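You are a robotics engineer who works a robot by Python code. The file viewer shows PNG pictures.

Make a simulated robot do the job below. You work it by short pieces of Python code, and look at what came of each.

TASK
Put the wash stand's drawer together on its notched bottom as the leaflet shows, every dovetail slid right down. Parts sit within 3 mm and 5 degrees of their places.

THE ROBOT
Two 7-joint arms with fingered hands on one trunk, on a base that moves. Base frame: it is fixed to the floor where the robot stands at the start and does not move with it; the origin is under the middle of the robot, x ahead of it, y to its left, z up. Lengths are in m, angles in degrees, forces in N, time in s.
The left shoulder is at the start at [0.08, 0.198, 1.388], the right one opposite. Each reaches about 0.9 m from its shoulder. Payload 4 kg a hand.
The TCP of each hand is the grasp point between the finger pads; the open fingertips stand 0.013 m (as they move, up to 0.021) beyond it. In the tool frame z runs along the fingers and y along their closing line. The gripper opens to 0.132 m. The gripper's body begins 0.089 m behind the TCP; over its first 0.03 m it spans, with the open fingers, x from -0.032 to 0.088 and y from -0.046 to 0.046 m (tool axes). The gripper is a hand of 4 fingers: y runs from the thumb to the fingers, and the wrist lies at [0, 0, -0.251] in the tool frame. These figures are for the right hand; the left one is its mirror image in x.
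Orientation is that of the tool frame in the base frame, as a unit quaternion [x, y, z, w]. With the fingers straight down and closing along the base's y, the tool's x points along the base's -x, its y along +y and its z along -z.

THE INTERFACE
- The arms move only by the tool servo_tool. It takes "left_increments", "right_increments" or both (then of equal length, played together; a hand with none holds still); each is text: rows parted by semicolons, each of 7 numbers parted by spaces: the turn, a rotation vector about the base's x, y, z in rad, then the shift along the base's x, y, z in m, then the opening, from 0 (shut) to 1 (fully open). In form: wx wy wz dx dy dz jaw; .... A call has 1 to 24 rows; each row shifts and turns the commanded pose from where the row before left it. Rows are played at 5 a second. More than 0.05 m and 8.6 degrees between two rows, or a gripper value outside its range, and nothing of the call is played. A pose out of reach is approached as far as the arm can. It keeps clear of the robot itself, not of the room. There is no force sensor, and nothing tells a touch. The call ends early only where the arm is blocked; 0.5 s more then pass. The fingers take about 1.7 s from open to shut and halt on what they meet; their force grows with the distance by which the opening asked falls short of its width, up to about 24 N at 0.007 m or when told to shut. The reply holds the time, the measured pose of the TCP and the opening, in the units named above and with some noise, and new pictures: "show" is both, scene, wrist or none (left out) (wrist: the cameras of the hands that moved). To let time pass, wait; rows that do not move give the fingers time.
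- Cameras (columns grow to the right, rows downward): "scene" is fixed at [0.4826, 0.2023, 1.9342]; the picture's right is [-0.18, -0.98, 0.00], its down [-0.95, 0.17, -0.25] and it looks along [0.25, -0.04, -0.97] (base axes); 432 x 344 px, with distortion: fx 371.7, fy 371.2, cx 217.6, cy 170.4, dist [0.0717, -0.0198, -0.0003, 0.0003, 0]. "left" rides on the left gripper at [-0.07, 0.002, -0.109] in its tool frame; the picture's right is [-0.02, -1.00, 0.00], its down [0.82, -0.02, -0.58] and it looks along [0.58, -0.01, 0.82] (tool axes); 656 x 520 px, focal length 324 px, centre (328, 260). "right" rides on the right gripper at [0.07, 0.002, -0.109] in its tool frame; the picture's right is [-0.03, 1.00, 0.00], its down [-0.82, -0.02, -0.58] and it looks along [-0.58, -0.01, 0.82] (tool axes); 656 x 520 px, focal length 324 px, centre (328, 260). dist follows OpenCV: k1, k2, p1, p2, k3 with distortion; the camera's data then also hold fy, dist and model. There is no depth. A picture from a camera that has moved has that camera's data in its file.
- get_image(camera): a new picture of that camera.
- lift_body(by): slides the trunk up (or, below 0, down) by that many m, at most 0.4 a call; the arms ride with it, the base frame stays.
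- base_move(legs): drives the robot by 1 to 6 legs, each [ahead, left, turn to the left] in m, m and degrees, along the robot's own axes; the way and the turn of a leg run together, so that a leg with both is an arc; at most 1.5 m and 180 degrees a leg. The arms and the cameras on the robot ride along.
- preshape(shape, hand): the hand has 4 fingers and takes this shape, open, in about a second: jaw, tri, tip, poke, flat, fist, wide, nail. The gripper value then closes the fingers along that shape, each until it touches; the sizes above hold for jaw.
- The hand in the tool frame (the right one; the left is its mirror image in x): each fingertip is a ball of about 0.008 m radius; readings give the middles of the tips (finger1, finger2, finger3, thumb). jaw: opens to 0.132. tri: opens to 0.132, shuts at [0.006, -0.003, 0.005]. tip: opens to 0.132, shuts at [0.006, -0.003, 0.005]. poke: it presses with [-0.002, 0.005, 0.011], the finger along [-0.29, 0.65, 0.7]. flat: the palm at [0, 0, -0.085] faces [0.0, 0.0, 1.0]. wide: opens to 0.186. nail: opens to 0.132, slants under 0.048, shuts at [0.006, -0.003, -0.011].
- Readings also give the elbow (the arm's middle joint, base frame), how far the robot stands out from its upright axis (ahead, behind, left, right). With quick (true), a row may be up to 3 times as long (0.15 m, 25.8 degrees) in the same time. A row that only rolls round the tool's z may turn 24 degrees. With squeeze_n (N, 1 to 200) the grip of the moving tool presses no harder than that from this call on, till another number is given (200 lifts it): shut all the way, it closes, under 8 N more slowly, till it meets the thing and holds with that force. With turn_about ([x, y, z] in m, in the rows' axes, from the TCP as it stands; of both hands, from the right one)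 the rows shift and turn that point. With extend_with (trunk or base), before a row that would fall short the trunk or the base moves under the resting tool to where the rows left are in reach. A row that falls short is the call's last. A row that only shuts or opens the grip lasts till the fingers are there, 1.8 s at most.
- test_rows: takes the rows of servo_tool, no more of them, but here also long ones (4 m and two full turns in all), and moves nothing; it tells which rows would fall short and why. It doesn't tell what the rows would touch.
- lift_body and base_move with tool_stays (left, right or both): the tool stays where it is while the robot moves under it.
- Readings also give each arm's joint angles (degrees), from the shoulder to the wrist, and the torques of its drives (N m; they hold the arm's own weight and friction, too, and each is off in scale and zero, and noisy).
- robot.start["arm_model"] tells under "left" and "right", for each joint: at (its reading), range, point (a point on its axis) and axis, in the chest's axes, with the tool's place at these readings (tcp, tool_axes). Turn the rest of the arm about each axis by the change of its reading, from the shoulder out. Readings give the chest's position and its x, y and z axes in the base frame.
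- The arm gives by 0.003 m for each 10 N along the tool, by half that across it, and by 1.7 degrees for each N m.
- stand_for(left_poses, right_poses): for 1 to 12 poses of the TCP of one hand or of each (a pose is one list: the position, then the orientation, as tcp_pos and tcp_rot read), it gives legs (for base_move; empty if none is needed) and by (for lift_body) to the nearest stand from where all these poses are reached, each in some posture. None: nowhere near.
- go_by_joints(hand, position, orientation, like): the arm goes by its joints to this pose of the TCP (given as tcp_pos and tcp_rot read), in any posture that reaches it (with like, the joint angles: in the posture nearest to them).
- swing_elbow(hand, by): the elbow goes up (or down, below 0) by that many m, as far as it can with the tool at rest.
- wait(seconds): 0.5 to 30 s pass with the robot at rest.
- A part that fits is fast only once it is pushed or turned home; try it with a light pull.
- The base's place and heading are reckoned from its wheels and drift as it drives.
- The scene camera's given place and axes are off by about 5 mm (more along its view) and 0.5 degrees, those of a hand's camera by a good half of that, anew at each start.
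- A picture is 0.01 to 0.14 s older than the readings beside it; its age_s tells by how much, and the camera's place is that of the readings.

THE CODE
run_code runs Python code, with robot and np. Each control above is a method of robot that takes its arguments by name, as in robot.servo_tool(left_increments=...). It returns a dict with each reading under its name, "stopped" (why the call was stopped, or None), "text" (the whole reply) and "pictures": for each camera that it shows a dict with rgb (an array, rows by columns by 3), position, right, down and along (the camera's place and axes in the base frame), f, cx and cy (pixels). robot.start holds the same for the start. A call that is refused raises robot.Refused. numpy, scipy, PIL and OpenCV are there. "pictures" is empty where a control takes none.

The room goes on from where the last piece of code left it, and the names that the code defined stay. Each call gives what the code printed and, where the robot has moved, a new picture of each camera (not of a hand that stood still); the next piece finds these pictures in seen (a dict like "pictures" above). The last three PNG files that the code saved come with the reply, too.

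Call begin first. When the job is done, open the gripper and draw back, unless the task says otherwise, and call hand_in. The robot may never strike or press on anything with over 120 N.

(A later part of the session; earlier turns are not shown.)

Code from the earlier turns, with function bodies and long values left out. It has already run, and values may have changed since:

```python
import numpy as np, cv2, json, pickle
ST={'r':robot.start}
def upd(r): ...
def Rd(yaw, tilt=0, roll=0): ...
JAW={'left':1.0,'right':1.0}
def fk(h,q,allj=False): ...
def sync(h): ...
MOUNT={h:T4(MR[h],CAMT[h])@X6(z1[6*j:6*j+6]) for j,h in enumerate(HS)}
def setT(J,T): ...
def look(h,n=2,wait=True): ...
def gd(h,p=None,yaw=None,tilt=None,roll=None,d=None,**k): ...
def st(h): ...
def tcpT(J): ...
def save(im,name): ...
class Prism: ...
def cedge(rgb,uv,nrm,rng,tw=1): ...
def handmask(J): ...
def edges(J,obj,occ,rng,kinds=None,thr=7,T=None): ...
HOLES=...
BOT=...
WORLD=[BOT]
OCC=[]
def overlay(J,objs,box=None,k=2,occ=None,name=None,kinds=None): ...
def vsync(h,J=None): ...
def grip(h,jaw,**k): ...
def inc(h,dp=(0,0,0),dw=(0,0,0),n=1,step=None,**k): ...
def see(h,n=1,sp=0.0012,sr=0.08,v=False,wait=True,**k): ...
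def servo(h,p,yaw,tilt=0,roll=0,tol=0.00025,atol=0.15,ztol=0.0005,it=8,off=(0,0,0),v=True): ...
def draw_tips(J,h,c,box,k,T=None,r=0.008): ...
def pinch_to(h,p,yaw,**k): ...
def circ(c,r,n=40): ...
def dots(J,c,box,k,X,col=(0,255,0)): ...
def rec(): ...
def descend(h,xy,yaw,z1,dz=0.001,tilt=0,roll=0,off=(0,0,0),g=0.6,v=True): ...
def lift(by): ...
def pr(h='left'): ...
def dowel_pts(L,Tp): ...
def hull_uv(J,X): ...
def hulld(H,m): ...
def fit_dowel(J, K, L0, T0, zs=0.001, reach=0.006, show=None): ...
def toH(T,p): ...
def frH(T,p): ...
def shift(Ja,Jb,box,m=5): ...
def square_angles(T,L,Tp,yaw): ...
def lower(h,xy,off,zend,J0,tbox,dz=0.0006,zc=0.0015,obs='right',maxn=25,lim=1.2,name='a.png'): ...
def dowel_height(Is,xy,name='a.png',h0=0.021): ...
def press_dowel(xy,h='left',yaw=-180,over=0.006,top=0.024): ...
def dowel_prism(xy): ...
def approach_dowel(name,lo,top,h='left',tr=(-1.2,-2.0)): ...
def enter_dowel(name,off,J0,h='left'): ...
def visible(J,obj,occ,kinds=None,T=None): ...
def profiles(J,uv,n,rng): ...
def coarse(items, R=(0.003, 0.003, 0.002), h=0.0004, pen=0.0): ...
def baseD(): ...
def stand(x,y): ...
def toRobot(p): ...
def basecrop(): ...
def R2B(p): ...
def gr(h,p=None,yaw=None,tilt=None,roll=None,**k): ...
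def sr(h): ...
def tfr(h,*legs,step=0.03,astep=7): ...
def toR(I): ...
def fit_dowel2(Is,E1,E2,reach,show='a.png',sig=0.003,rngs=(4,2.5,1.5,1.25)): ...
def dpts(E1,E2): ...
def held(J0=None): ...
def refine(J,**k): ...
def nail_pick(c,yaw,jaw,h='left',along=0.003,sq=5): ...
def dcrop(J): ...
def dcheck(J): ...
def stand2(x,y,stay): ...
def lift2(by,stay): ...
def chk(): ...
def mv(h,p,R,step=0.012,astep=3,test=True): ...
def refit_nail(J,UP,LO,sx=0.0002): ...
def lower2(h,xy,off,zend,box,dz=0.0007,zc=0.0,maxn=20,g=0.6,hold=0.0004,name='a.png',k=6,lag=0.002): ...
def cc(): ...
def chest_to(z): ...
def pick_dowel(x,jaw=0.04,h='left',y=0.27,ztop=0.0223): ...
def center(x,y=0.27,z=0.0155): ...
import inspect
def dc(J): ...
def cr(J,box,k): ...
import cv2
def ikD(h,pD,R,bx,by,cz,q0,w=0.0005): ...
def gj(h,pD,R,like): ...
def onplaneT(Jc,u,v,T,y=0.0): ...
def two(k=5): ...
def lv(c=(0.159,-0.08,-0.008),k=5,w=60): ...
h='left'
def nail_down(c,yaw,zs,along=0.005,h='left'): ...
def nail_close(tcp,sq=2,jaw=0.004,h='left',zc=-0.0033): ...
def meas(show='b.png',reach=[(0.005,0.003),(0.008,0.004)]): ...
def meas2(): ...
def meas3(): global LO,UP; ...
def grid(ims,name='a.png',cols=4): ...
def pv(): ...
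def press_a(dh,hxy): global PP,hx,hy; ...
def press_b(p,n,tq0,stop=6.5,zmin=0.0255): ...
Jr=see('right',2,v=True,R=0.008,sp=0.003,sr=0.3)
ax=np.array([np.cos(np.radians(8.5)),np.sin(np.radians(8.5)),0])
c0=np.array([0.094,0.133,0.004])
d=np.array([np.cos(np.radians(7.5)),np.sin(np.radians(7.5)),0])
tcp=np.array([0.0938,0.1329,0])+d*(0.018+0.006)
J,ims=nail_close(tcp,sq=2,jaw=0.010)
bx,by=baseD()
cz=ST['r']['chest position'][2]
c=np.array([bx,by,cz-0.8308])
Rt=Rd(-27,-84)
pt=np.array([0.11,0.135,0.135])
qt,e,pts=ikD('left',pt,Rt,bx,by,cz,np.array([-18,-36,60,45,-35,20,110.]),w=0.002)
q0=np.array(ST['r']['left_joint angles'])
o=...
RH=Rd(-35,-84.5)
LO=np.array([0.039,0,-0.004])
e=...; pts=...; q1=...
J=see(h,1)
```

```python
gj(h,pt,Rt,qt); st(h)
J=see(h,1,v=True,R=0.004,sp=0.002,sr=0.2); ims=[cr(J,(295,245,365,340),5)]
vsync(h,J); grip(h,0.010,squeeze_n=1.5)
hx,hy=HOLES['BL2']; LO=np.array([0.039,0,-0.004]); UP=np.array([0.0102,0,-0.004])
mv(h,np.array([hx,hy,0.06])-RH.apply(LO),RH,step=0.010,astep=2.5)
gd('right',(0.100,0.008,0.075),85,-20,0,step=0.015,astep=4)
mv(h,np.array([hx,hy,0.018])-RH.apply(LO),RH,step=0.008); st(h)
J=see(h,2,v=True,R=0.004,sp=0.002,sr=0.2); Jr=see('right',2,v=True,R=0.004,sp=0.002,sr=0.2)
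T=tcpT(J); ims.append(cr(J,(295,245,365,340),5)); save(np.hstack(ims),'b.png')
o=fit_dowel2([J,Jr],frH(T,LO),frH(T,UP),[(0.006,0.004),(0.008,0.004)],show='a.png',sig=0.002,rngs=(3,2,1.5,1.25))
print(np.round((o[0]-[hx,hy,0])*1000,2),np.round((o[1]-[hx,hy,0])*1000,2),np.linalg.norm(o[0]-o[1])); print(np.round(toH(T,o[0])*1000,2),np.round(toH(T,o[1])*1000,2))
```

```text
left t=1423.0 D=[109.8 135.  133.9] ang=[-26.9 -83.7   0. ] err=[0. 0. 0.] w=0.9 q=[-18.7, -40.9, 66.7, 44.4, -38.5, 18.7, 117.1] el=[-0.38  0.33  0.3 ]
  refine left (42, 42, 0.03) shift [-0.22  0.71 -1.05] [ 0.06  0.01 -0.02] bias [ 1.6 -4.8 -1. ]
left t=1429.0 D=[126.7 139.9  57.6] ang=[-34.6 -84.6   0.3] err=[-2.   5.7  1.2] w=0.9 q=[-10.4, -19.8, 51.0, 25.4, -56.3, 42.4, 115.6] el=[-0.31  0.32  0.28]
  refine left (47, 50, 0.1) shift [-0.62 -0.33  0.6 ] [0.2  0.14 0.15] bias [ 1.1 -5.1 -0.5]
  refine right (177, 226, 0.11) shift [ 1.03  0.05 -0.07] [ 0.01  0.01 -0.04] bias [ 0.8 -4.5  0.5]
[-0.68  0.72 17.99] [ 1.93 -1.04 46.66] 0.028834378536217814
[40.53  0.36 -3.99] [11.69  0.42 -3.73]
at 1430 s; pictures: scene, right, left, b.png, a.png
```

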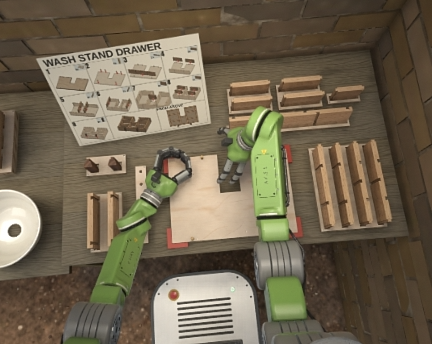

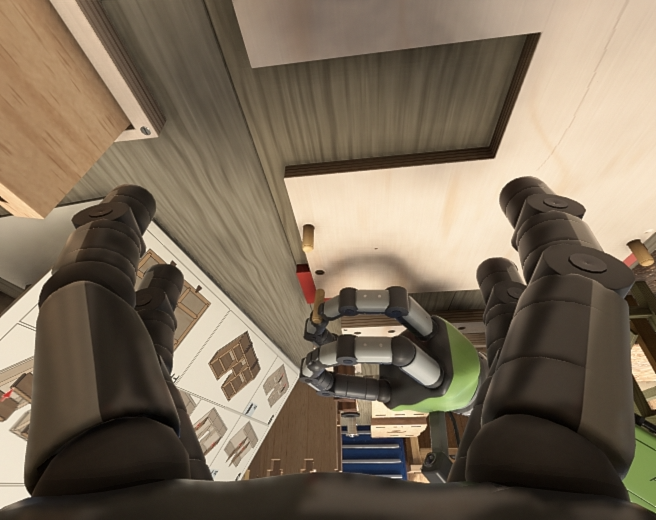

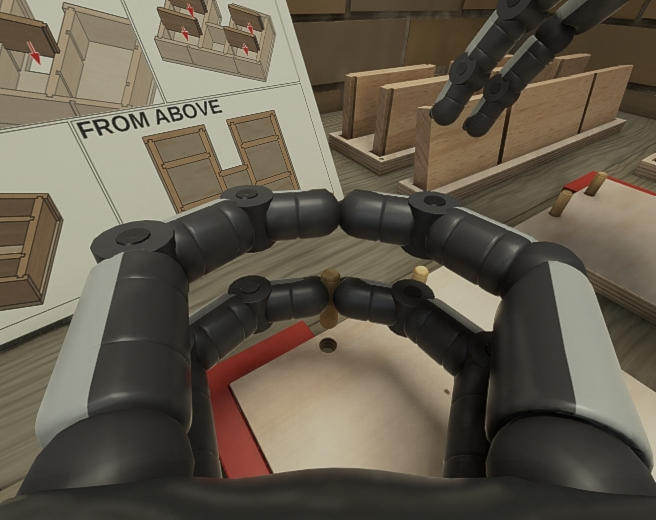

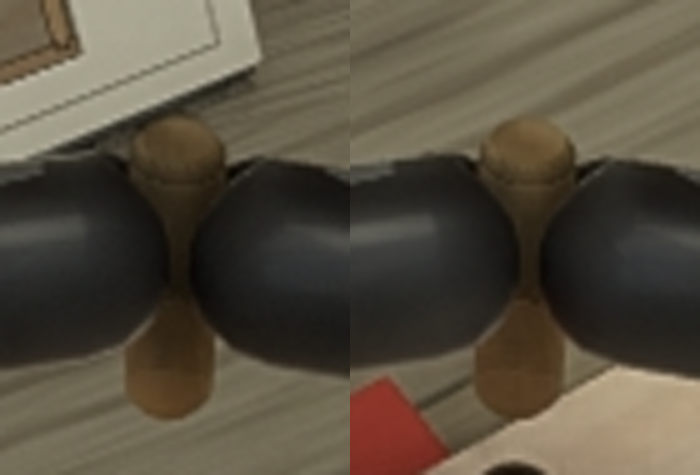

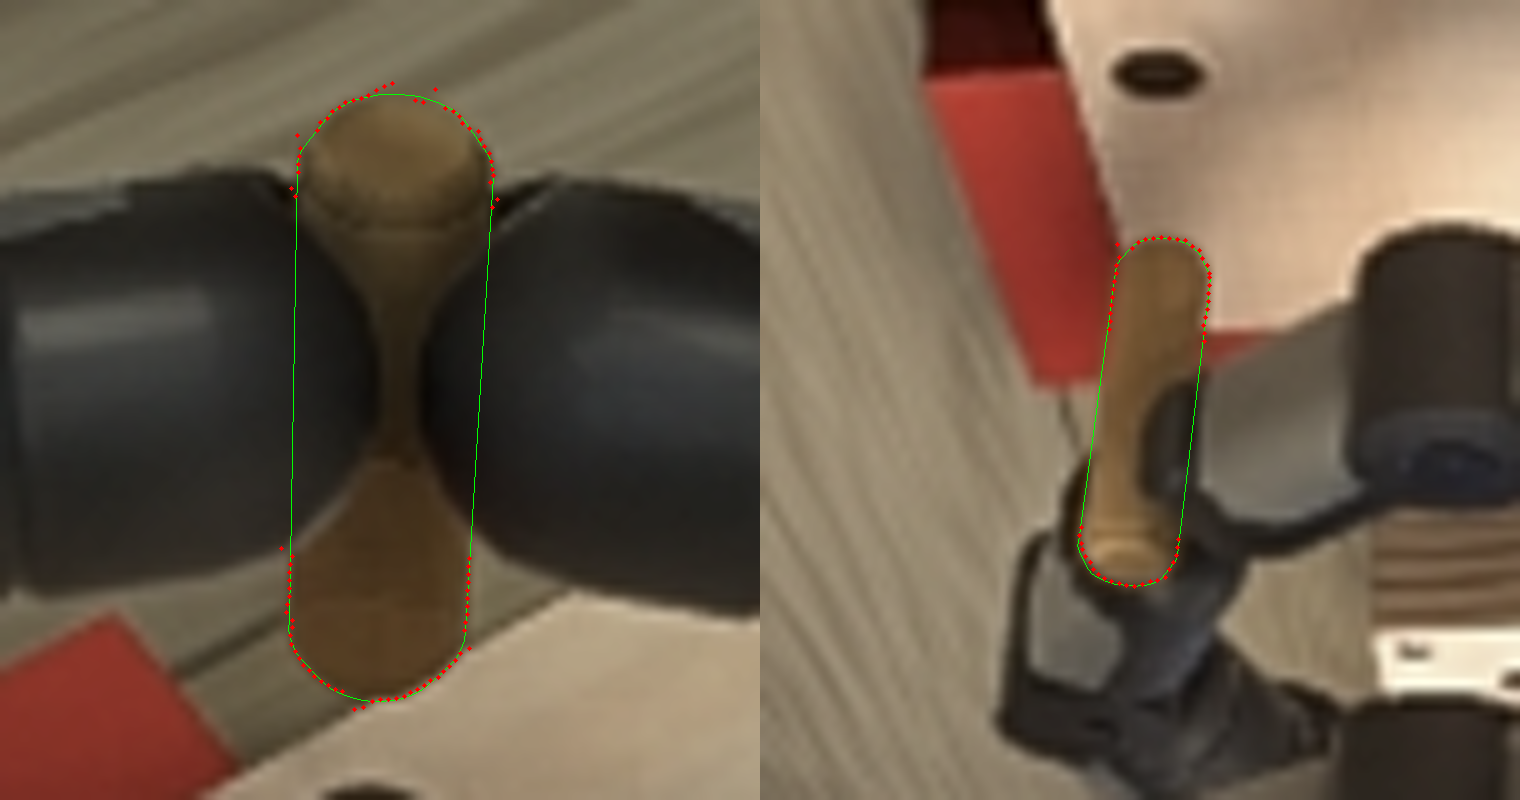

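```python
LO=toH(T,o[0]); UP=toH(T,o[1]); vsync(h,J); RH=Rd(-37,-86.3)
mv(h,np.array([hx,hy,0.010])-RH.apply(LO),RH,step=0.003,astep=0.7)
J,Jr,o=meas(); e=np.array([hx,hy])-o[0][:2]
inc(h,(0.7*e[0],0.7*e[1],-0.003),n=2)
J,Jr,o=meas(); AX=o[1]-o[0]; LO=toH(tcpT(J),o[0]); UP=toH(tcpT(J),o[1]); lo=o[0]
ims=[]; tgt=np.array([hx-0.0001,hy+0.0001])
for i in range(12):
    e=tgt-lo[:2]
    if lo[2]<0.0011 and np.abs(e).max()<0.0004: break
    if lo[2]<0.0002: break
    d=np.where(np.abs(e)>0.0002,0.6*e,0)
    inc(h,(d[0],d[1],-0.0012 if lo[2]>0.003 else (-0.0006 if lo[2]>0.0011 else -0.0001)),n=1)
    J,Jr,lo,im=meas2(); ims.append(im)
grid(ims[-6:],'a.png',min(6,len(ims)))
```

```text
lo [-0.47 -0.52  9.41] up [ 1.12 -1.62 38.2 ] L 28.9 hand [-0.54 -0.47  9.43]
lo [-0.29  0.92  7.3 ] up [ 1.26 -0.08 36.08] L 28.8 hand [-0.23  0.88  7.15]
lo [-0.61 -0.12  5.21] hand [-0.61 -0.16  5.25] [8.  8.9 5.8]
lo [ 0.47 -0.3   4.51] hand [ 0.47 -0.33  4.55] [8.  8.3 6. ]
lo [0.6  0.59 3.85] hand [0.5  0.67 3.9 ] [8.3 8.8 5.7]
lo [-0.2  -0.27  2.49] hand [-0.33 -0.2   2.55] [8.2 8.5 6.2]
lo [-0.4  -0.33  1.56] hand [-0.41 -0.3   1.7 ] [8.4 8.3 6.1]
lo [-0.34  0.57  0.72] hand [-0.33  0.57  0.86] [8.1 8.9 6. ]
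lo [0.59 0.42 0.63] hand [0.41 0.42 0.81] [8.2 8.9 5.7]
lo [-0.72  0.5   0.28] hand [-0.7   0.44  0.33] [8.  8.7 5.8]
lo [-0.72  0.5   0.32] hand [-0.68  0.45  0.38] [8.  8.8 5.6]
lo [-0.62 -0.85  0.32] hand [-1.02 -0.6   0.53] [8.5 8.6 5.5]
lo [ 0.6  -0.03  0.11] hand [ 0.42 -0.01  0.02] [8.2 8.1 5.8]
at 1444 s; pictures: scene, left, b.png, a.png
```

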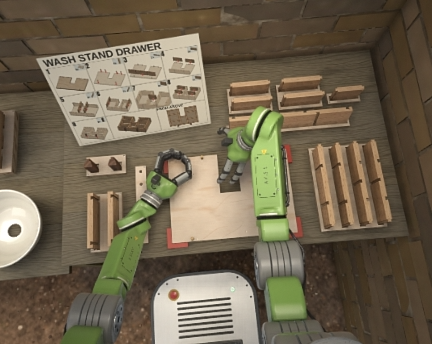

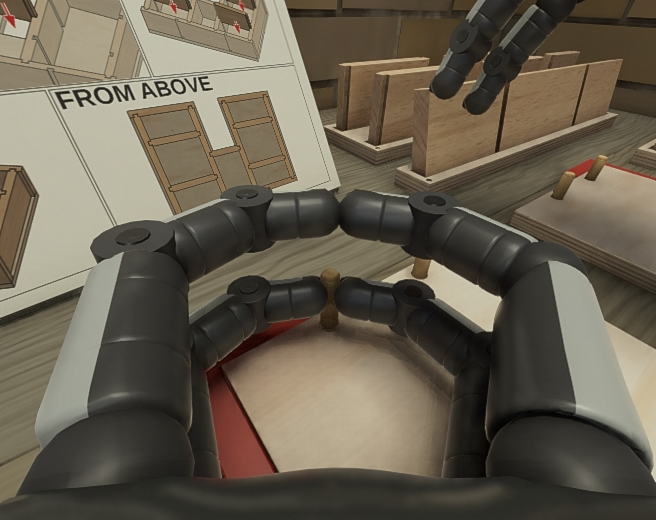

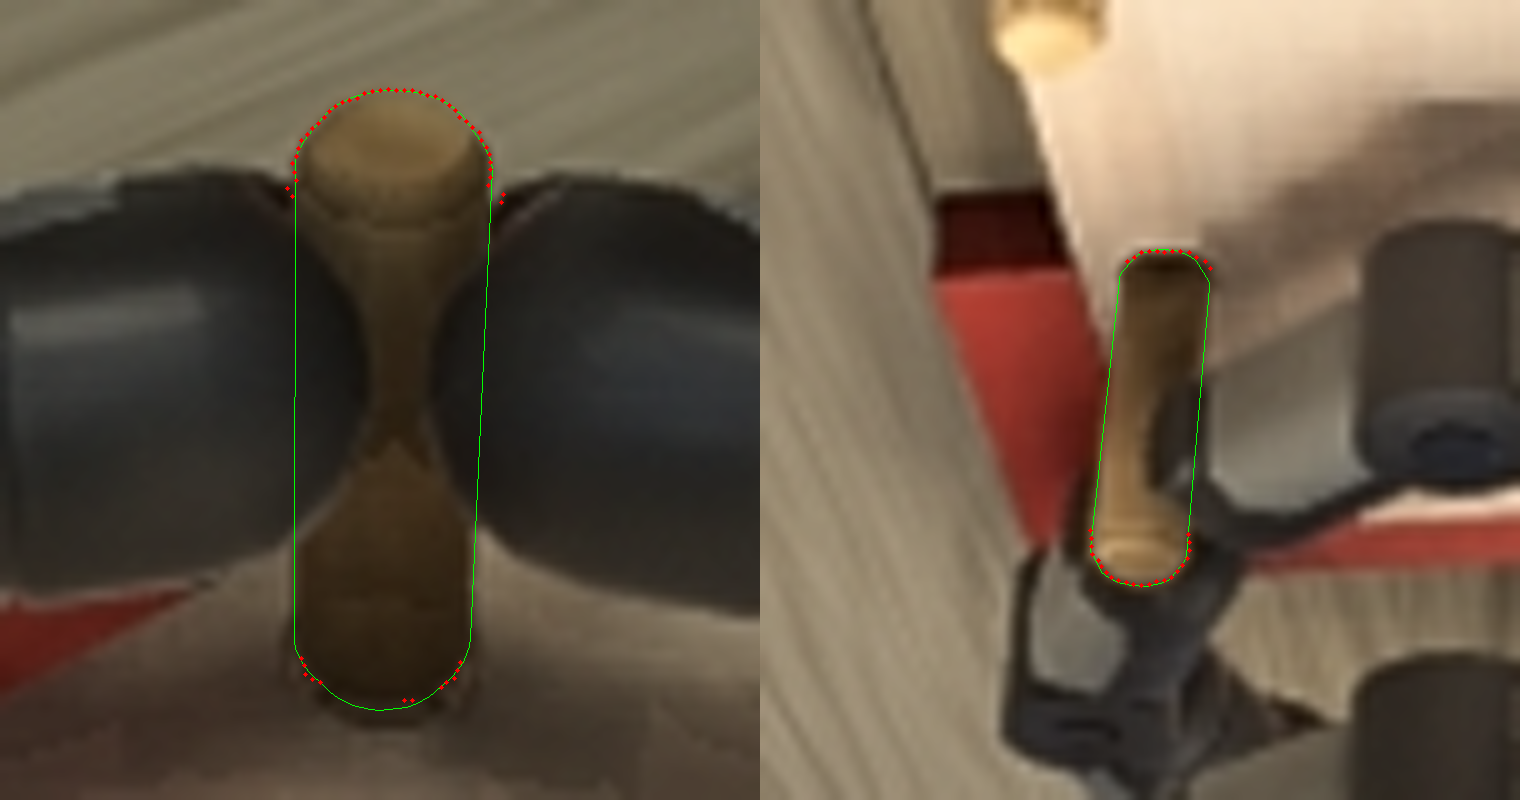

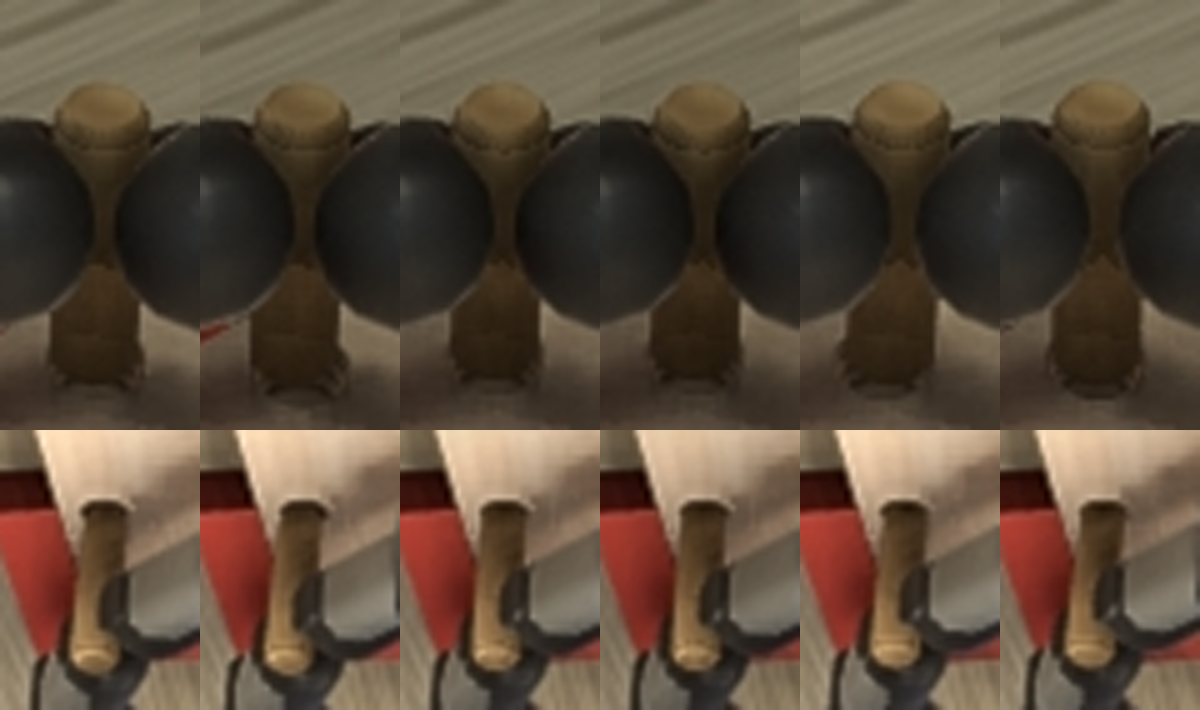

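```python
ims=[]
inc(h,(-0.0003,0.0001,-0.0007),n=1); J,Jr,top,im=meas3(); ims.append(im)
inc(h,(-0.0002,0.0002,-0.0006),n=1); J,Jr,top,im=meas3(); ims.append(im)
for i in range(6):
    e=np.array([hx,hy])-top[:2]
    if np.linalg.norm(e)<0.0009 and top[2]<0.0286: break
    d=np.clip(0.4*e,-0.0005,0.0005)
    inc(h,(d[0],d[1],-0.0003 if top[2]>0.0284 else 0),n=1)
    J,Jr,top,im=meas3(); ims.append(im)
grid(ims[-6:],'a.png',min(6,len(ims)))
```

```text
top [ 2.14 -0.96 28.88] pinch [ 1.73 -1.33 22.3 ] UP [11.43  0.53 -3.89] [8.3 8.4 5.3]
top [ 2.25 -1.21 28.45] pinch [ 1.46 -1.43 21.82] UP [11.35  0.65 -3.51] [8.2 7.7 5.7]
top [ 0.95  0.06 28.05] pinch [ 0.35 -0.52 20.95] UP [10.9   0.82 -3.9 ] [7.8 8.  5.2]
top [ 0.9   0.03 27.99] pinch [ 0.26 -0.52 20.91] UP [10.91  0.81 -3.85] [8.  8.1 5.4]
at 1447 s; pictures: scene, b.png, a.png
```

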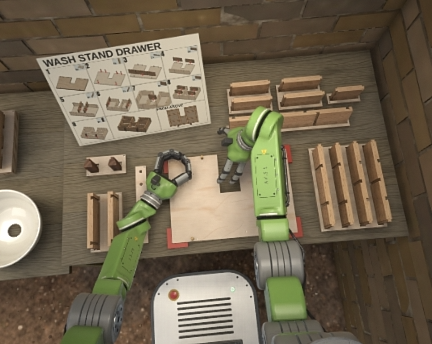

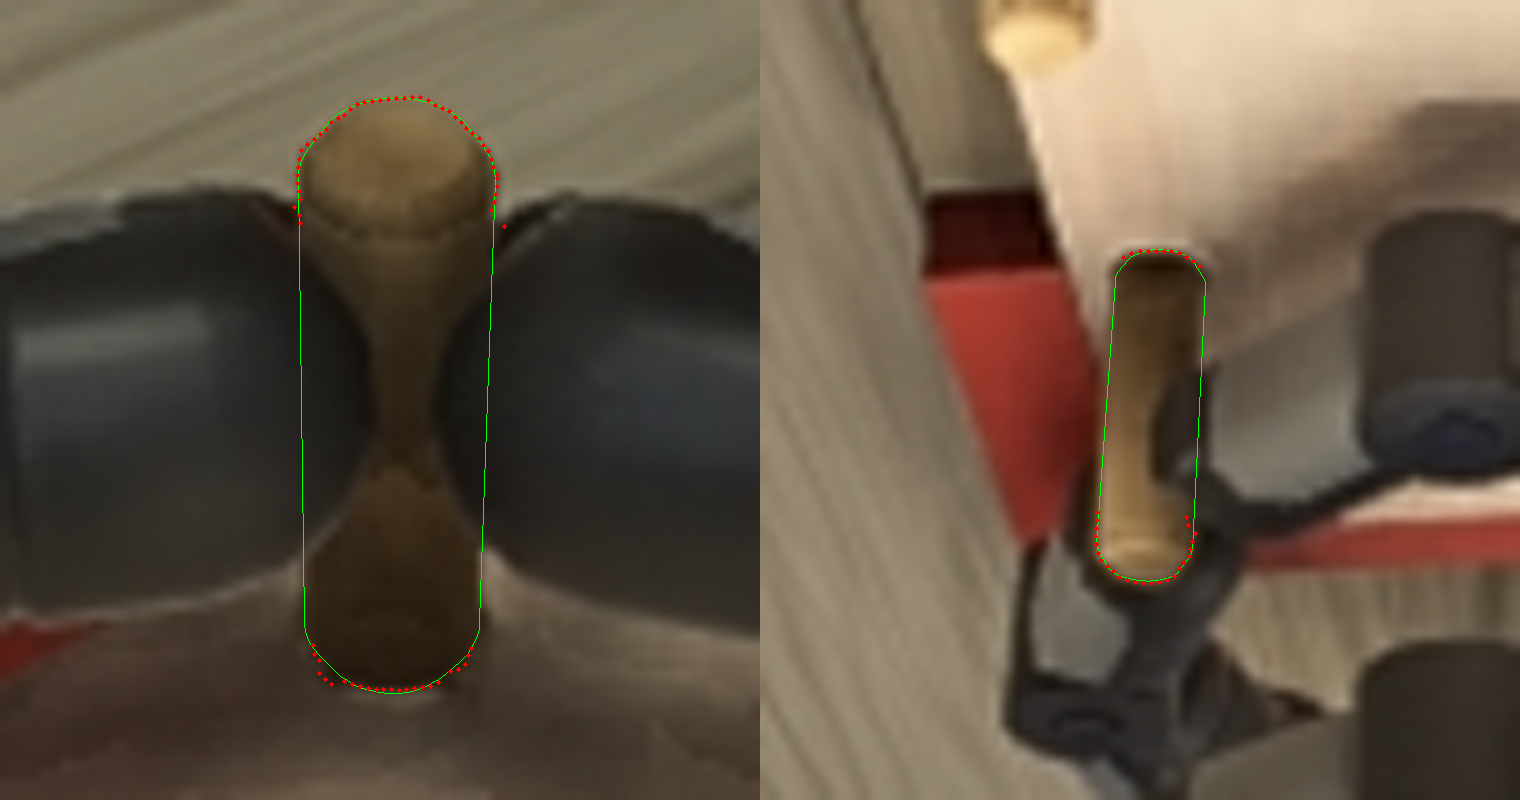

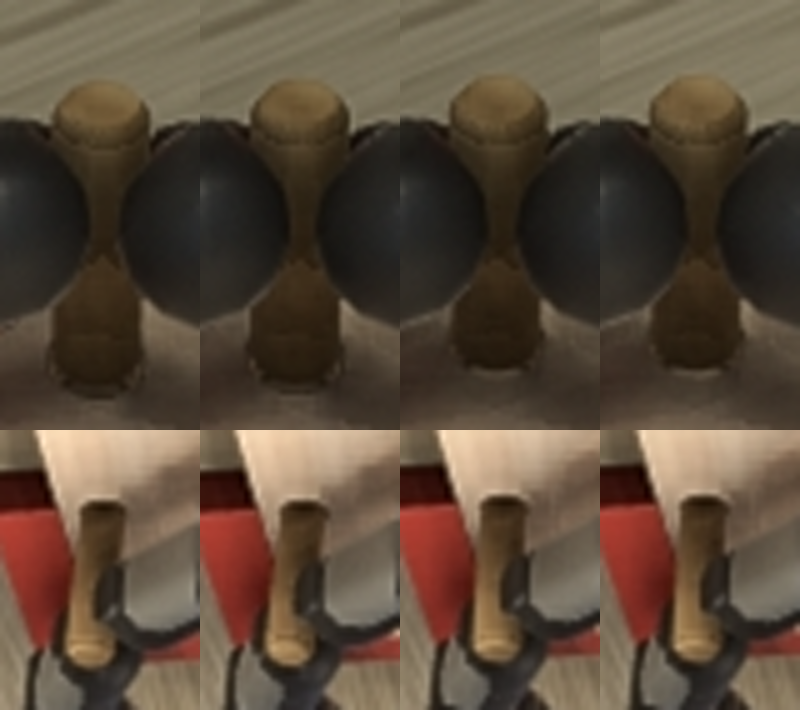

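```python
grip(h,0.06,squeeze_n=1.5); grip(h,0.25); J,Jr,top,im=meas3(); save(im,'b.png')
if abs(top[2]-0.028)<0.0012 and np.linalg.norm(top[:2]-[hx,hy])<0.0025:
    inc(h,(0,0,0.03),step=0.005); inc(h,(0,0,0.075),step=0.012)
    gd('right',(0.08,-0.05,0.11),85,-18,0,step=0.02)
    mv(h,np.array([0.11,0.135,0.155]),Rd(-24,-84),step=0.015,astep=3); st(h)
    Rt=Rd(-25,0); pt=np.array([0.03,0.17,0.14])
    qt,e,pts=ikD('left',pt,Rt,bx,by,cz,np.array([-20,-25,80,45,48,-130,125.]),w=0.002); print(np.round(qt),e)
    q0=np.array(ST['r']['left_joint angles'])
    P=np.array([fk('left',q0+(qt-q0)*s,True)[0]+c for s in np.linspace(0,1,11)]); print(np.round(P[::2],3))
```

```text
top [ 1.19 -0.08 28.22] pinch [ 0.52 -0.47 20.84] UP [10.62  0.71 -3.75] [7.9 8.3 6. ]
left t=1455.7 D=[109.4 141.1 154. ] ang=[-22.7 -84.3   0.4] err=[-0.6  6.1 -1. ] w=32.8 q=[-21.1, -40.9, 59.9, 56.9, -20.7, 10.5, 104.9] el=[-0.39  0.34  0.29]
[ -22.  -14.   79.   38.   47. -130.  134.] 2.1613356013731504e-06
[[0.108 0.136 0.151]
 [0.139 0.149 0.109]
 [0.134 0.151 0.08 ]
 [0.103 0.147 0.074]
 [0.062 0.15  0.096]
 [0.03  0.17  0.14 ]]
at 1456 s; pictures: scene, right, left, b.png
```

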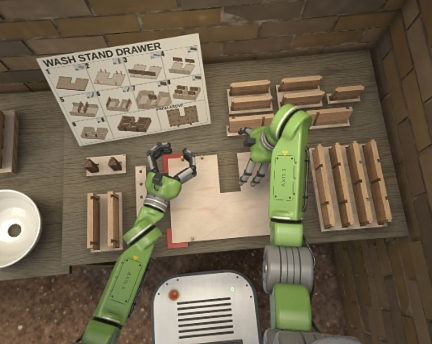

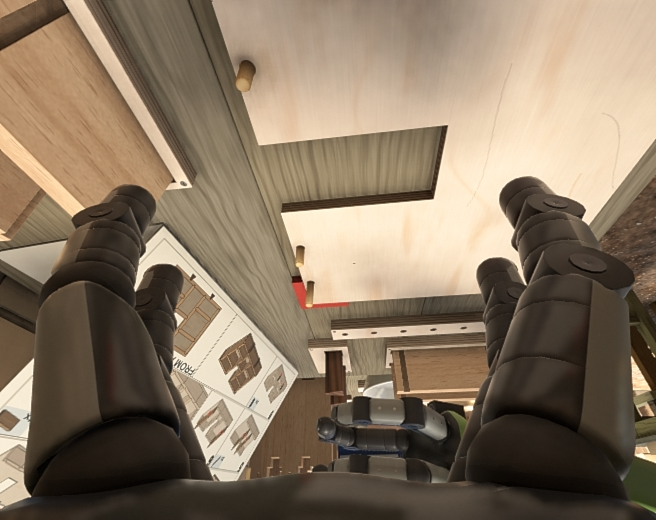

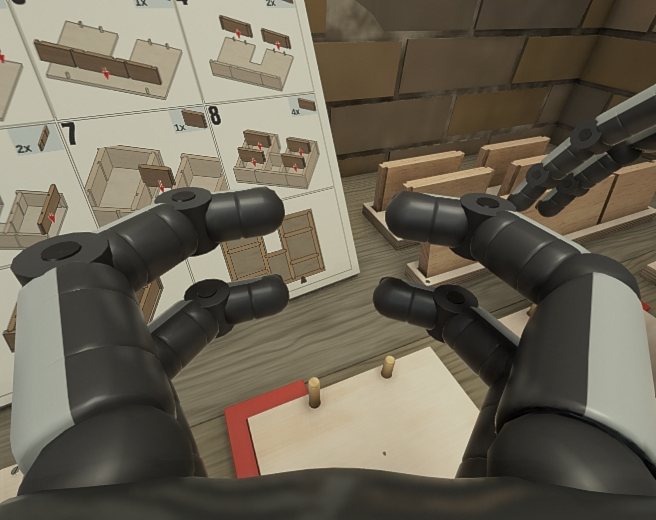

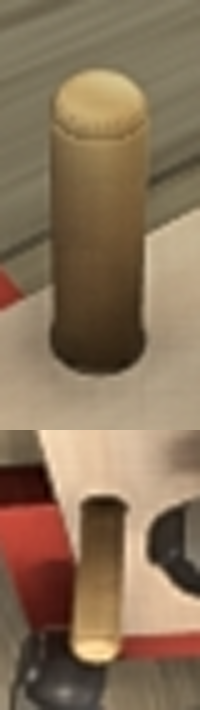

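```python
Rt=Rd(-23,-45); pt=np.array([0.09,0.145,0.15])
qt,e,pts=ikD('left',pt,Rt,bx,by,cz,np.array([-20,-35,66,66,25,-68,105.]),w=0.002); print(np.round(qt),e)
P=np.array([fk('left',q0+(qt-q0)*s,True)[0]+c for s in np.linspace(0,1,11)]); print(P[:,2].min())
if P[:,2].min()>0.12:
    gj(h,pt,Rt,qt); st(h)
    mv(h,np.array([0.06,0.16,0.125]),Rd(-25,0),step=0.015,astep=4); st(h)
    upd(robot.preshape(shape='jaw',hand='left')); JAW['left']=1.0
    grip(h,0.2)
    gd(h,(0.07,0.19,0.115),-100,0,0,step=0.02,astep=8)
    gd(h,(0.10,0.16,0.10),-180,0,0,step=0.02,astep=8)
    gd(h,(hx+0.0176,hy,0.068),-180,0,0,step=0.015)
    gd('right',(0.095,0.005,0.075),85,-20,0,step=0.015,astep=4)
    J=see(h,2,v=True,R=0.004,sp=0.002,sr=0.2); Jr=see('right',2,v=True,R=0.004,sp=0.002,sr=0.2)
    dh=dowel_height([J,Jr],(hx,hy),name='a.png',h0=0.028); print(dh)
```

```text
[-22. -38.  68.  72.  19. -67. 107.] 1.2199014495660059e-06
0.14222616020754386
left t=1457.8 D=[ 89.3 144.8 150.2] ang=[-22.9 -45.    0. ] err=[0. 0. 0.] w=32.8 q=[-22.3, -39.4, 70.8, 69.1, 18.9, -65.0, 105.9] el=[-0.36  0.33  0.31]
left t=1460.7 D=[ 60.8 160.2 123.3] ang=[-25.1   0.2   0.2] err=[ 0.8  0.2 -1.7] w=32.8 q=[-22.3, -5.1, 76.6, 26.2, 41.4, -120.7, 127.9] el=[-0.23  0.28  0.37]
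  refine left (91, 95, 0.09) shift [ 2.94 -0.19 -0.  ] [-0.08 -0.08 -0.09] bias [ 3.  -5.2 -0.6]
  refine right (222, 228, 0.1) shift [-0.08 -1.28 -0.79] [-0.05 -0.04 -0.02] bias [ 1.  -5.5 -0.2]
[ 1.01  0.28 28.01]
at 1473 s; pictures: scene, right, left, a.png
```

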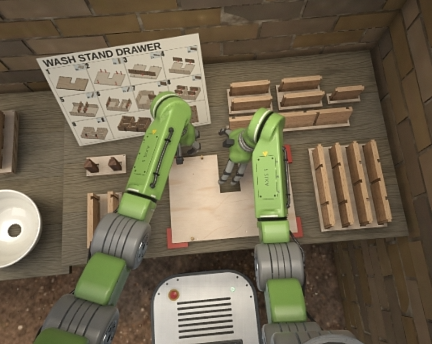

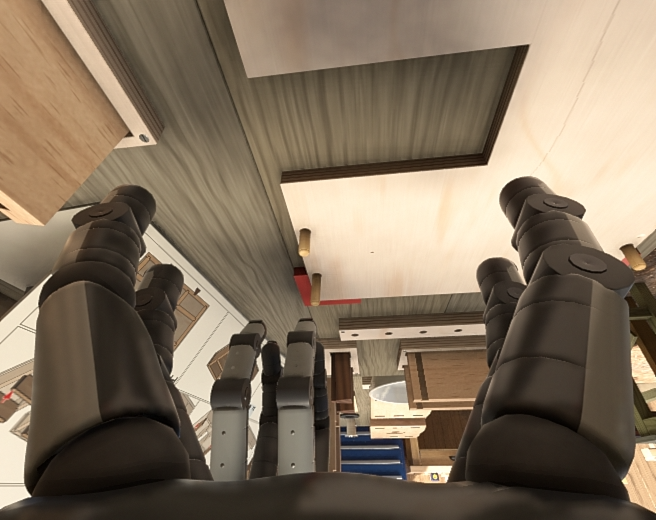

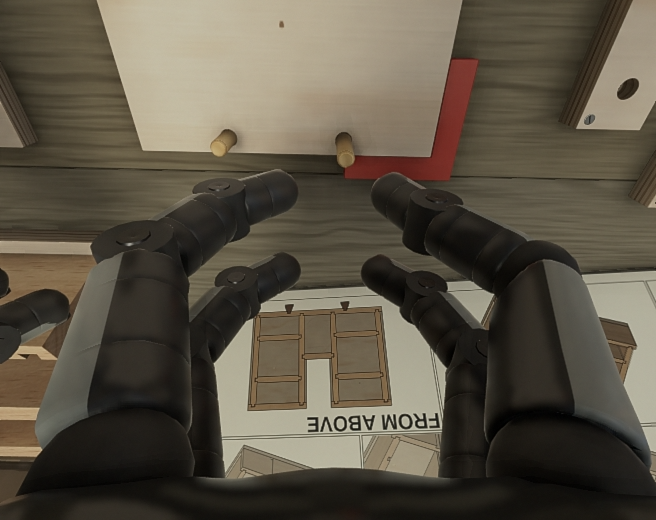

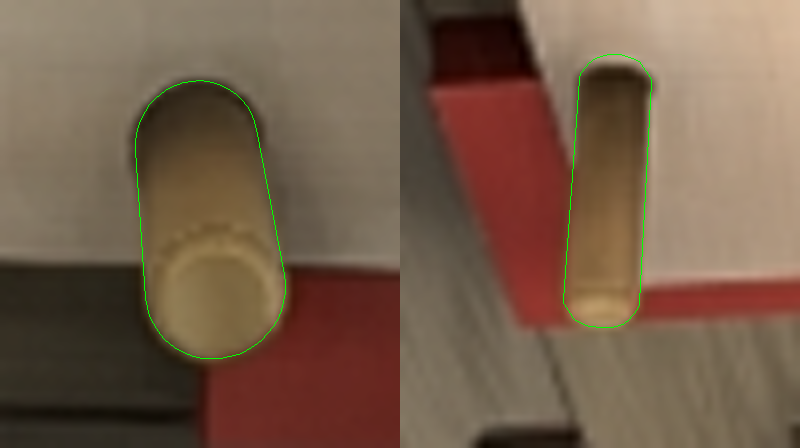

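```python
p,ims=press_a(dh,HOLES['BL2']); tq0=ST['r']['left_joint torques'][1]
p,ims2=press_b(p,4,tq0)
grid([cv2.resize(i,None,fx=0.7,fy=0.7) for i in ims+ims2],'a.png',5)
```

```text
[[-0.0177  0.0062  0.005 ]
 [-0.0184 -0.0039  0.0047]]
   [ 0.15 -1.06] z 49.07 cmd 49.07 (79, 84, 0.08) [17.47, 10.83, 6.39]
   [ 0.65 -0.3 ] z 47.80 cmd 47.57 (77, 82, 0.07) [17.51, 11.26, 7.02]
   [-0.03 -0.33] z 45.89 cmd 46.30 (78, 83, 0.06) [17.32, 11.27, 6.75]
   [ 0.12 -0.05] z 44.38 cmd 44.39 (77, 82, 0.07) [17.67, 11.33, 6.7]
   [0.08 0.02] z 42.78 cmd 42.88 (75, 79, 0.08) [17.19, 11.12, 6.44]
   [-0.28  0.55] z 41.37 cmd 41.28 (73, 77, 0.08) [17.65, 10.43, 6.66]
   [-0.38 -0.04] z 39.96 cmd 39.87 (72, 76, 0.09) [17.29, 10.97, 6.66]
[ 1.61  0.32 39.91] [[-17.7, 6.2, 5.0], [-18.4, -3.9, 4.7]] [17.4 10.5  6.6]
[ 0.95  0.87 39.05] [[-17.7, 6.2, 5.0], [-18.4, -3.9, 4.7]] [17.4 11.2  6.6]
[ 1.35  0.09 37.58] [[-17.7, 6.2, 5.0], [-18.4, -3.9, 4.7]] [17.3 10.8  7. ]
[ 1.65 -0.45 36.63] [[-17.7, 6.2, 5.0], [-18.4, -3.9, 4.7]] [17.3 11.1  6.7]
[ 0.95  0.04 35.92] [[-17.7, 6.2, 5.0], [-18.4, -3.9, 4.7]] [17.  10.6  6.4]
[ 0.2  -0.41 35.54] [[-17.7, 6.2, 5.0], [-18.4, -3.9, 4.7]] [16.9 10.2  5.9]
[ 0.49  0.07 35.25] [[-17.7, 6.2, 5.0], [-18.4, -3.9, 4.7]] [16.4 10.2  6. ]
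[ 0.02  0.54 33.84] [[-17.7, 6.2, 5.0], [-18.4, -3.9, 4.7]] [15.3  9.2  5.8]
[ 1.1  -0.33 33.42] [[-17.7, 6.2, 5.0], [-18.4, -3.9, 4.7]] [14.6  8.9  5.1]
at 1491 s; pictures: scene, left, a.png
```

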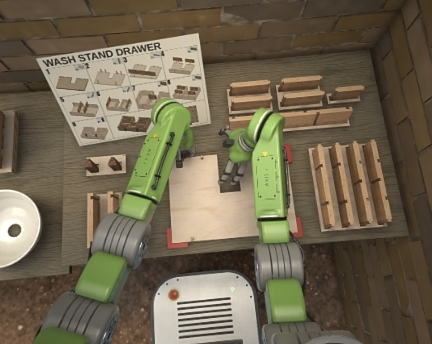

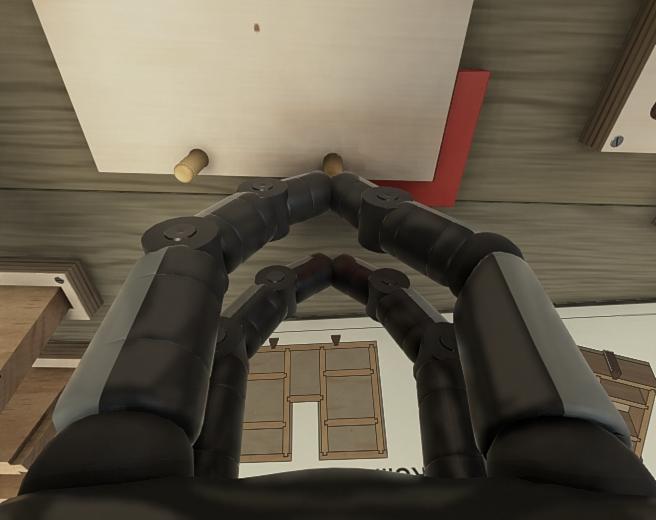

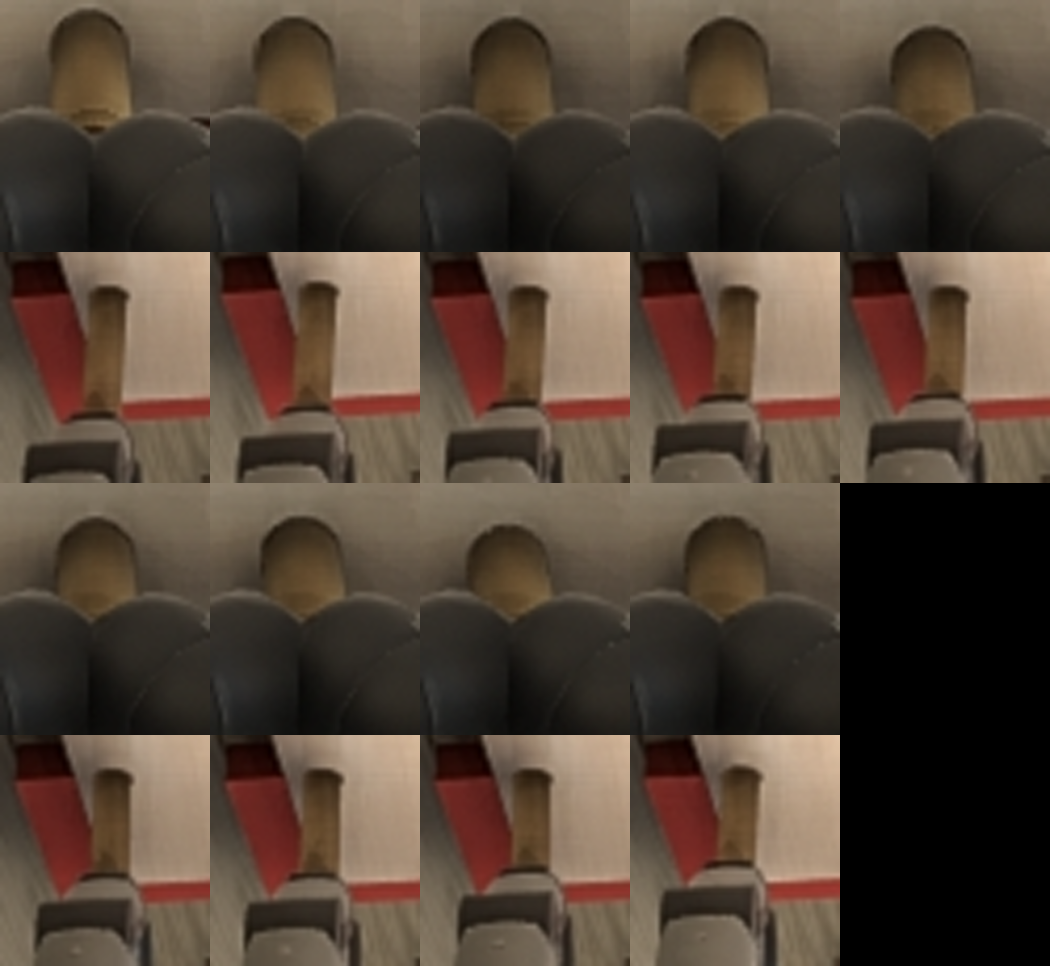

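```python
p,ims2=press_b(p,13,17.4,stop=7.0)
inc(h,(0,0,0.015),step=0.004); inc(h,(0,0,0.04),step=0.01); grip(h,0.25)
J=see(h,2,v=True); Jr=see('right',2)
print(dowel_height([J,Jr],(hx,hy),name='a.png',h0=0.020))
print(dowel_height([J,Jr],HOLES['BL1'],name='b.png',h0=0.020))
```

```text
[-0.16  0.26 32.84] [[-17.7, 6.2, 5.0], [-18.4, -3.9, 4.7]] [14.5  8.8  5.6]
[ 0.45 -0.21 32.03] [[-17.7, 6.2, 5.0], [-18.9, -3.5, 3.7]] [14.1  8.2  5.1]
[ 0.37 -0.39 31.26] [[-17.7, 6.2, 5.0], [-18.9, -3.5, 3.7]] [13.2  7.5  4.3]
[ 0.33 -0.15 30.84] [[-17.8, 6.9, 5.4], [-18.9, -3.5, 3.7]] [12.4  7.   4.1]
[-1.04  0.27 28.29] [[-17.8, 6.9, 5.4], [-18.9, -3.5, 3.7]] [12.7  7.7  4.8]
[ 0.48  0.2  26.88] [[-17.8, 6.9, 5.4], [-18.9, -3.5, 3.7]] [13.2  7.7  4.1]
[ 0.33  0.34 26.34] [[-17.4, 6.5, 5.0], [-18.9, -3.5, 3.7]] [12.6  6.9  4. ]
[ 0.37 -0.07 25.91] [[-18.4, 6.9, 6.2], [-18.9, -3.5, 3.7]] [11.5  6.1  3.4]
[-0.05  0.15 25.66] [[-18.4, 6.9, 6.2], [-18.9, -3.5, 3.7]] [10.6  5.2  2.6]
[ 0.47 -0.23 25.32] [[-18.2, 7.3, 6.1], [-18.9, -3.5, 3.7]] [8.6 4.1 2.2]
  refine left (100, 104, 0.09) shift [ 0.75 -0.15  0.62] [-0.   -0.02 -0.03] bias [ 2.1 -6.3 -0.8]
[-0.8   0.61 19.26]
[ 0.12  0.03 19.9 ]
at 1506 s; pictures: scene, left, a.png, b.png
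```

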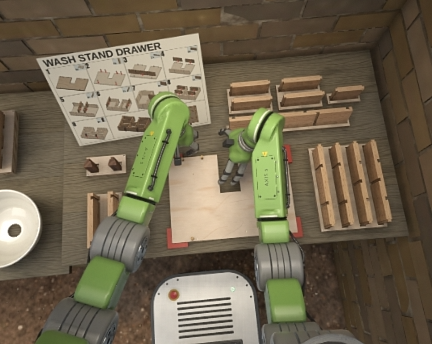

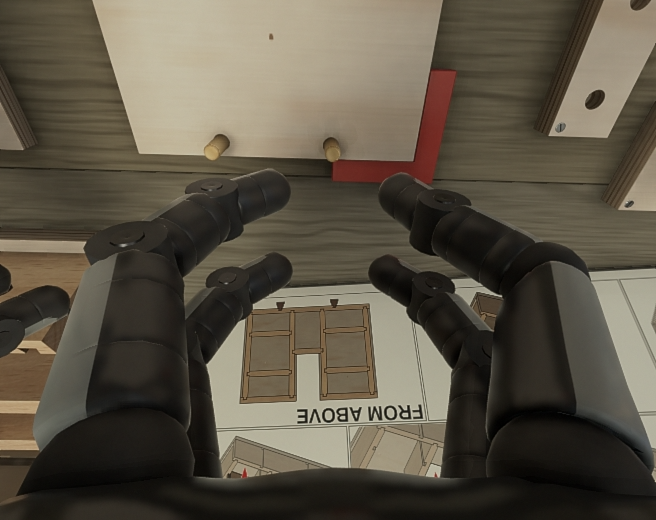

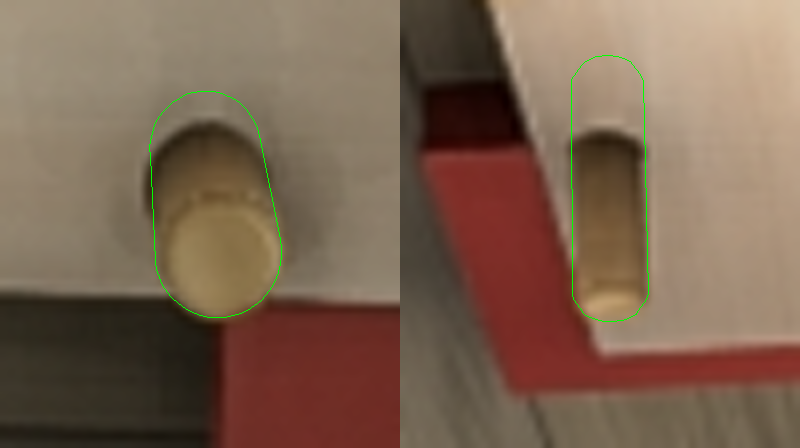

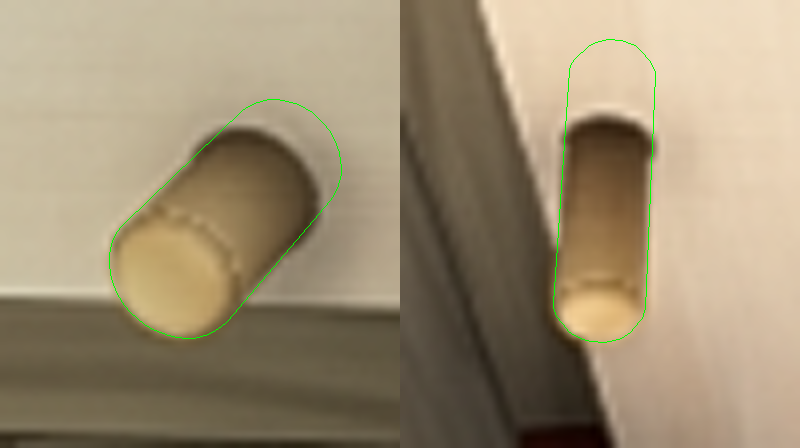

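```python
OCC.append(dowel_prism(HOLES['BL2']))
print({k:(np.shape(v) if hasattr(v,'shape') else v) for k,v in vars(BOT).items()}); print([m for m in dir(Prism) if not m.startswith('__')])
def desc(o):
    if isinstance(o,(tuple,list)): return [desc(x) for x in o]
    if isinstance(o,dict): return {k:desc(v) for k,v in o.items()}
    return (np.shape(o),str(getattr(o,'dtype',''))) if hasattr(o,'shape') else o
print('visible',desc(visible(Jr,BOT,OCC)))
print('edges',desc(edges(Jr,BOT,OCC,2)))
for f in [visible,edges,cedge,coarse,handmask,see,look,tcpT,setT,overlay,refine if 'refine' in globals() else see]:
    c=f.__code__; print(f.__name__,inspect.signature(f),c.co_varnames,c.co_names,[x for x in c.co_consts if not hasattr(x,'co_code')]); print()
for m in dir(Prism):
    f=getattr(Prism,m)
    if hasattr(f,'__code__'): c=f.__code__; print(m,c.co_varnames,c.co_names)
print([o.name for o in WORLD],len(OCC), desc(MOUNT))
```

```text
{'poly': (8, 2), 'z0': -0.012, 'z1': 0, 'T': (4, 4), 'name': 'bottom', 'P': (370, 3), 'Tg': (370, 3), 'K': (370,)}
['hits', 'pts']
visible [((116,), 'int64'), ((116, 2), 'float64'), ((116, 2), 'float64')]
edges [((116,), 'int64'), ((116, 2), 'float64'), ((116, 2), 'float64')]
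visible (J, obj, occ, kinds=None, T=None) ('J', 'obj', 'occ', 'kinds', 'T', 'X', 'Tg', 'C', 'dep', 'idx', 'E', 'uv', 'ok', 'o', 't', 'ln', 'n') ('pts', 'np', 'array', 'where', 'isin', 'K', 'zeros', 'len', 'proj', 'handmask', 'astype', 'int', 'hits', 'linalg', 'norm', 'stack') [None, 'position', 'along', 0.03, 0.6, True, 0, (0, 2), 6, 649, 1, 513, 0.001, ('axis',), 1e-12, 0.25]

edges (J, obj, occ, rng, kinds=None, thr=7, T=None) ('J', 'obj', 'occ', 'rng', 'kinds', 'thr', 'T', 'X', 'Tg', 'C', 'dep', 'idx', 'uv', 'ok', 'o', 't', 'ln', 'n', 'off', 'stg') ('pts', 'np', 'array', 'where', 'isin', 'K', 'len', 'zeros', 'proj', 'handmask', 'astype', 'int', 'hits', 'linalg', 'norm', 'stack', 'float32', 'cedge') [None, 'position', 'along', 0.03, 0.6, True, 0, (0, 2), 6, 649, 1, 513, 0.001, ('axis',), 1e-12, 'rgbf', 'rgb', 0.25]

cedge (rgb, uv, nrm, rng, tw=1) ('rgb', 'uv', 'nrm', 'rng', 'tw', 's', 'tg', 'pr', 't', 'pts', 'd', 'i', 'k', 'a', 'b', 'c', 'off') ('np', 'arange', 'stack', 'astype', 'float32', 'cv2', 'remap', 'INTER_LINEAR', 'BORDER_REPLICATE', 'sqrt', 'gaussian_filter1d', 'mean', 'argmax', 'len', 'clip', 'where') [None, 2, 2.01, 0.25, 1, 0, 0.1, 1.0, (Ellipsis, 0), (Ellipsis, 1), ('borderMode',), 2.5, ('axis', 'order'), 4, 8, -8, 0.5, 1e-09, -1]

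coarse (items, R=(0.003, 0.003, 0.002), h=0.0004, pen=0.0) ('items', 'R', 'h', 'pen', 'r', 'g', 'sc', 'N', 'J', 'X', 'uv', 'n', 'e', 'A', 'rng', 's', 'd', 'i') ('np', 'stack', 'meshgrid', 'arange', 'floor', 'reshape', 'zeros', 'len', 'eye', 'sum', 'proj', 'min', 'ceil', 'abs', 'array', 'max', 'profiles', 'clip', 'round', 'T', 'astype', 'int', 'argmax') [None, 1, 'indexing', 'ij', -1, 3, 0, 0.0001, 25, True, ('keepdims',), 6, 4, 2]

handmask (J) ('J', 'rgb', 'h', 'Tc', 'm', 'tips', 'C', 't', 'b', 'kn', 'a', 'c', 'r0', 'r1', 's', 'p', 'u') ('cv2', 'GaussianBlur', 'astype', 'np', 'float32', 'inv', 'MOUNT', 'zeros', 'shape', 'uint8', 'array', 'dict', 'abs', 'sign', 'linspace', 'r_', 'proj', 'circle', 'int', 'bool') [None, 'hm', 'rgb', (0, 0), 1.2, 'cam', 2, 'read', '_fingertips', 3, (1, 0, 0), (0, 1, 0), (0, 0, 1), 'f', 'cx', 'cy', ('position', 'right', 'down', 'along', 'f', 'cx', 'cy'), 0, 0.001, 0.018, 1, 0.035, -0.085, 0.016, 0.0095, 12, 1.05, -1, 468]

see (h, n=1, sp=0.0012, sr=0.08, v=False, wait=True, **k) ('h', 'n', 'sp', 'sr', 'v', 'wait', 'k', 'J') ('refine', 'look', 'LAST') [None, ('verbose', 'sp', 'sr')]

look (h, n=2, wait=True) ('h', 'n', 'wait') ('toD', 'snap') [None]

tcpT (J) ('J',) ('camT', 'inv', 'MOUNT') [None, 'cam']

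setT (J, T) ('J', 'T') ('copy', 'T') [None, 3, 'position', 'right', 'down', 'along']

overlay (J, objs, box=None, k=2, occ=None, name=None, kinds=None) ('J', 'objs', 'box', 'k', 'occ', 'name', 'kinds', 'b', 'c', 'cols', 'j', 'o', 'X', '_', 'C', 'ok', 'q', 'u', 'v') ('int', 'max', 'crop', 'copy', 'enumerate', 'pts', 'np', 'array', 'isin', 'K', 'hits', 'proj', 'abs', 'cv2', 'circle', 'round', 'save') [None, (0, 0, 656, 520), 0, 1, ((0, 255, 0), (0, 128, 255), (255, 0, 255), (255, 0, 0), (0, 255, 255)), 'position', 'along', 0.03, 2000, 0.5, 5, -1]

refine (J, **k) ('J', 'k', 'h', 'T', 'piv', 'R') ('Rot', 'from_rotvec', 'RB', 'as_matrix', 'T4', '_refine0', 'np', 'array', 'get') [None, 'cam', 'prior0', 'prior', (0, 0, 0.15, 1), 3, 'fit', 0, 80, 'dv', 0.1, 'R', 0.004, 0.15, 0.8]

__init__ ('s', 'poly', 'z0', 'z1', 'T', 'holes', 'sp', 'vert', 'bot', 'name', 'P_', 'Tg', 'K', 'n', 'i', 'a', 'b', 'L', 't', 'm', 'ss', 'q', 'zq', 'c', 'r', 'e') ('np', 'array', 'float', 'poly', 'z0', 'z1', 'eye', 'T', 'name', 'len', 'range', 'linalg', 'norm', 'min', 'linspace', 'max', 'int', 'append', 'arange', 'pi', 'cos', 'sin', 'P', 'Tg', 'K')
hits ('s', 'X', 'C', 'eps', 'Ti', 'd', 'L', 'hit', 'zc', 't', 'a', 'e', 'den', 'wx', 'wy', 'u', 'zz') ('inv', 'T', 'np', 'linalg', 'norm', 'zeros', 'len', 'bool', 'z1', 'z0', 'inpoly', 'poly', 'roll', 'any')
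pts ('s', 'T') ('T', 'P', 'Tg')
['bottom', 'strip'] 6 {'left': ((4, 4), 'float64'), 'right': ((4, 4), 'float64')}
at 1506 s; pictures: none, as the robot has not moved
```

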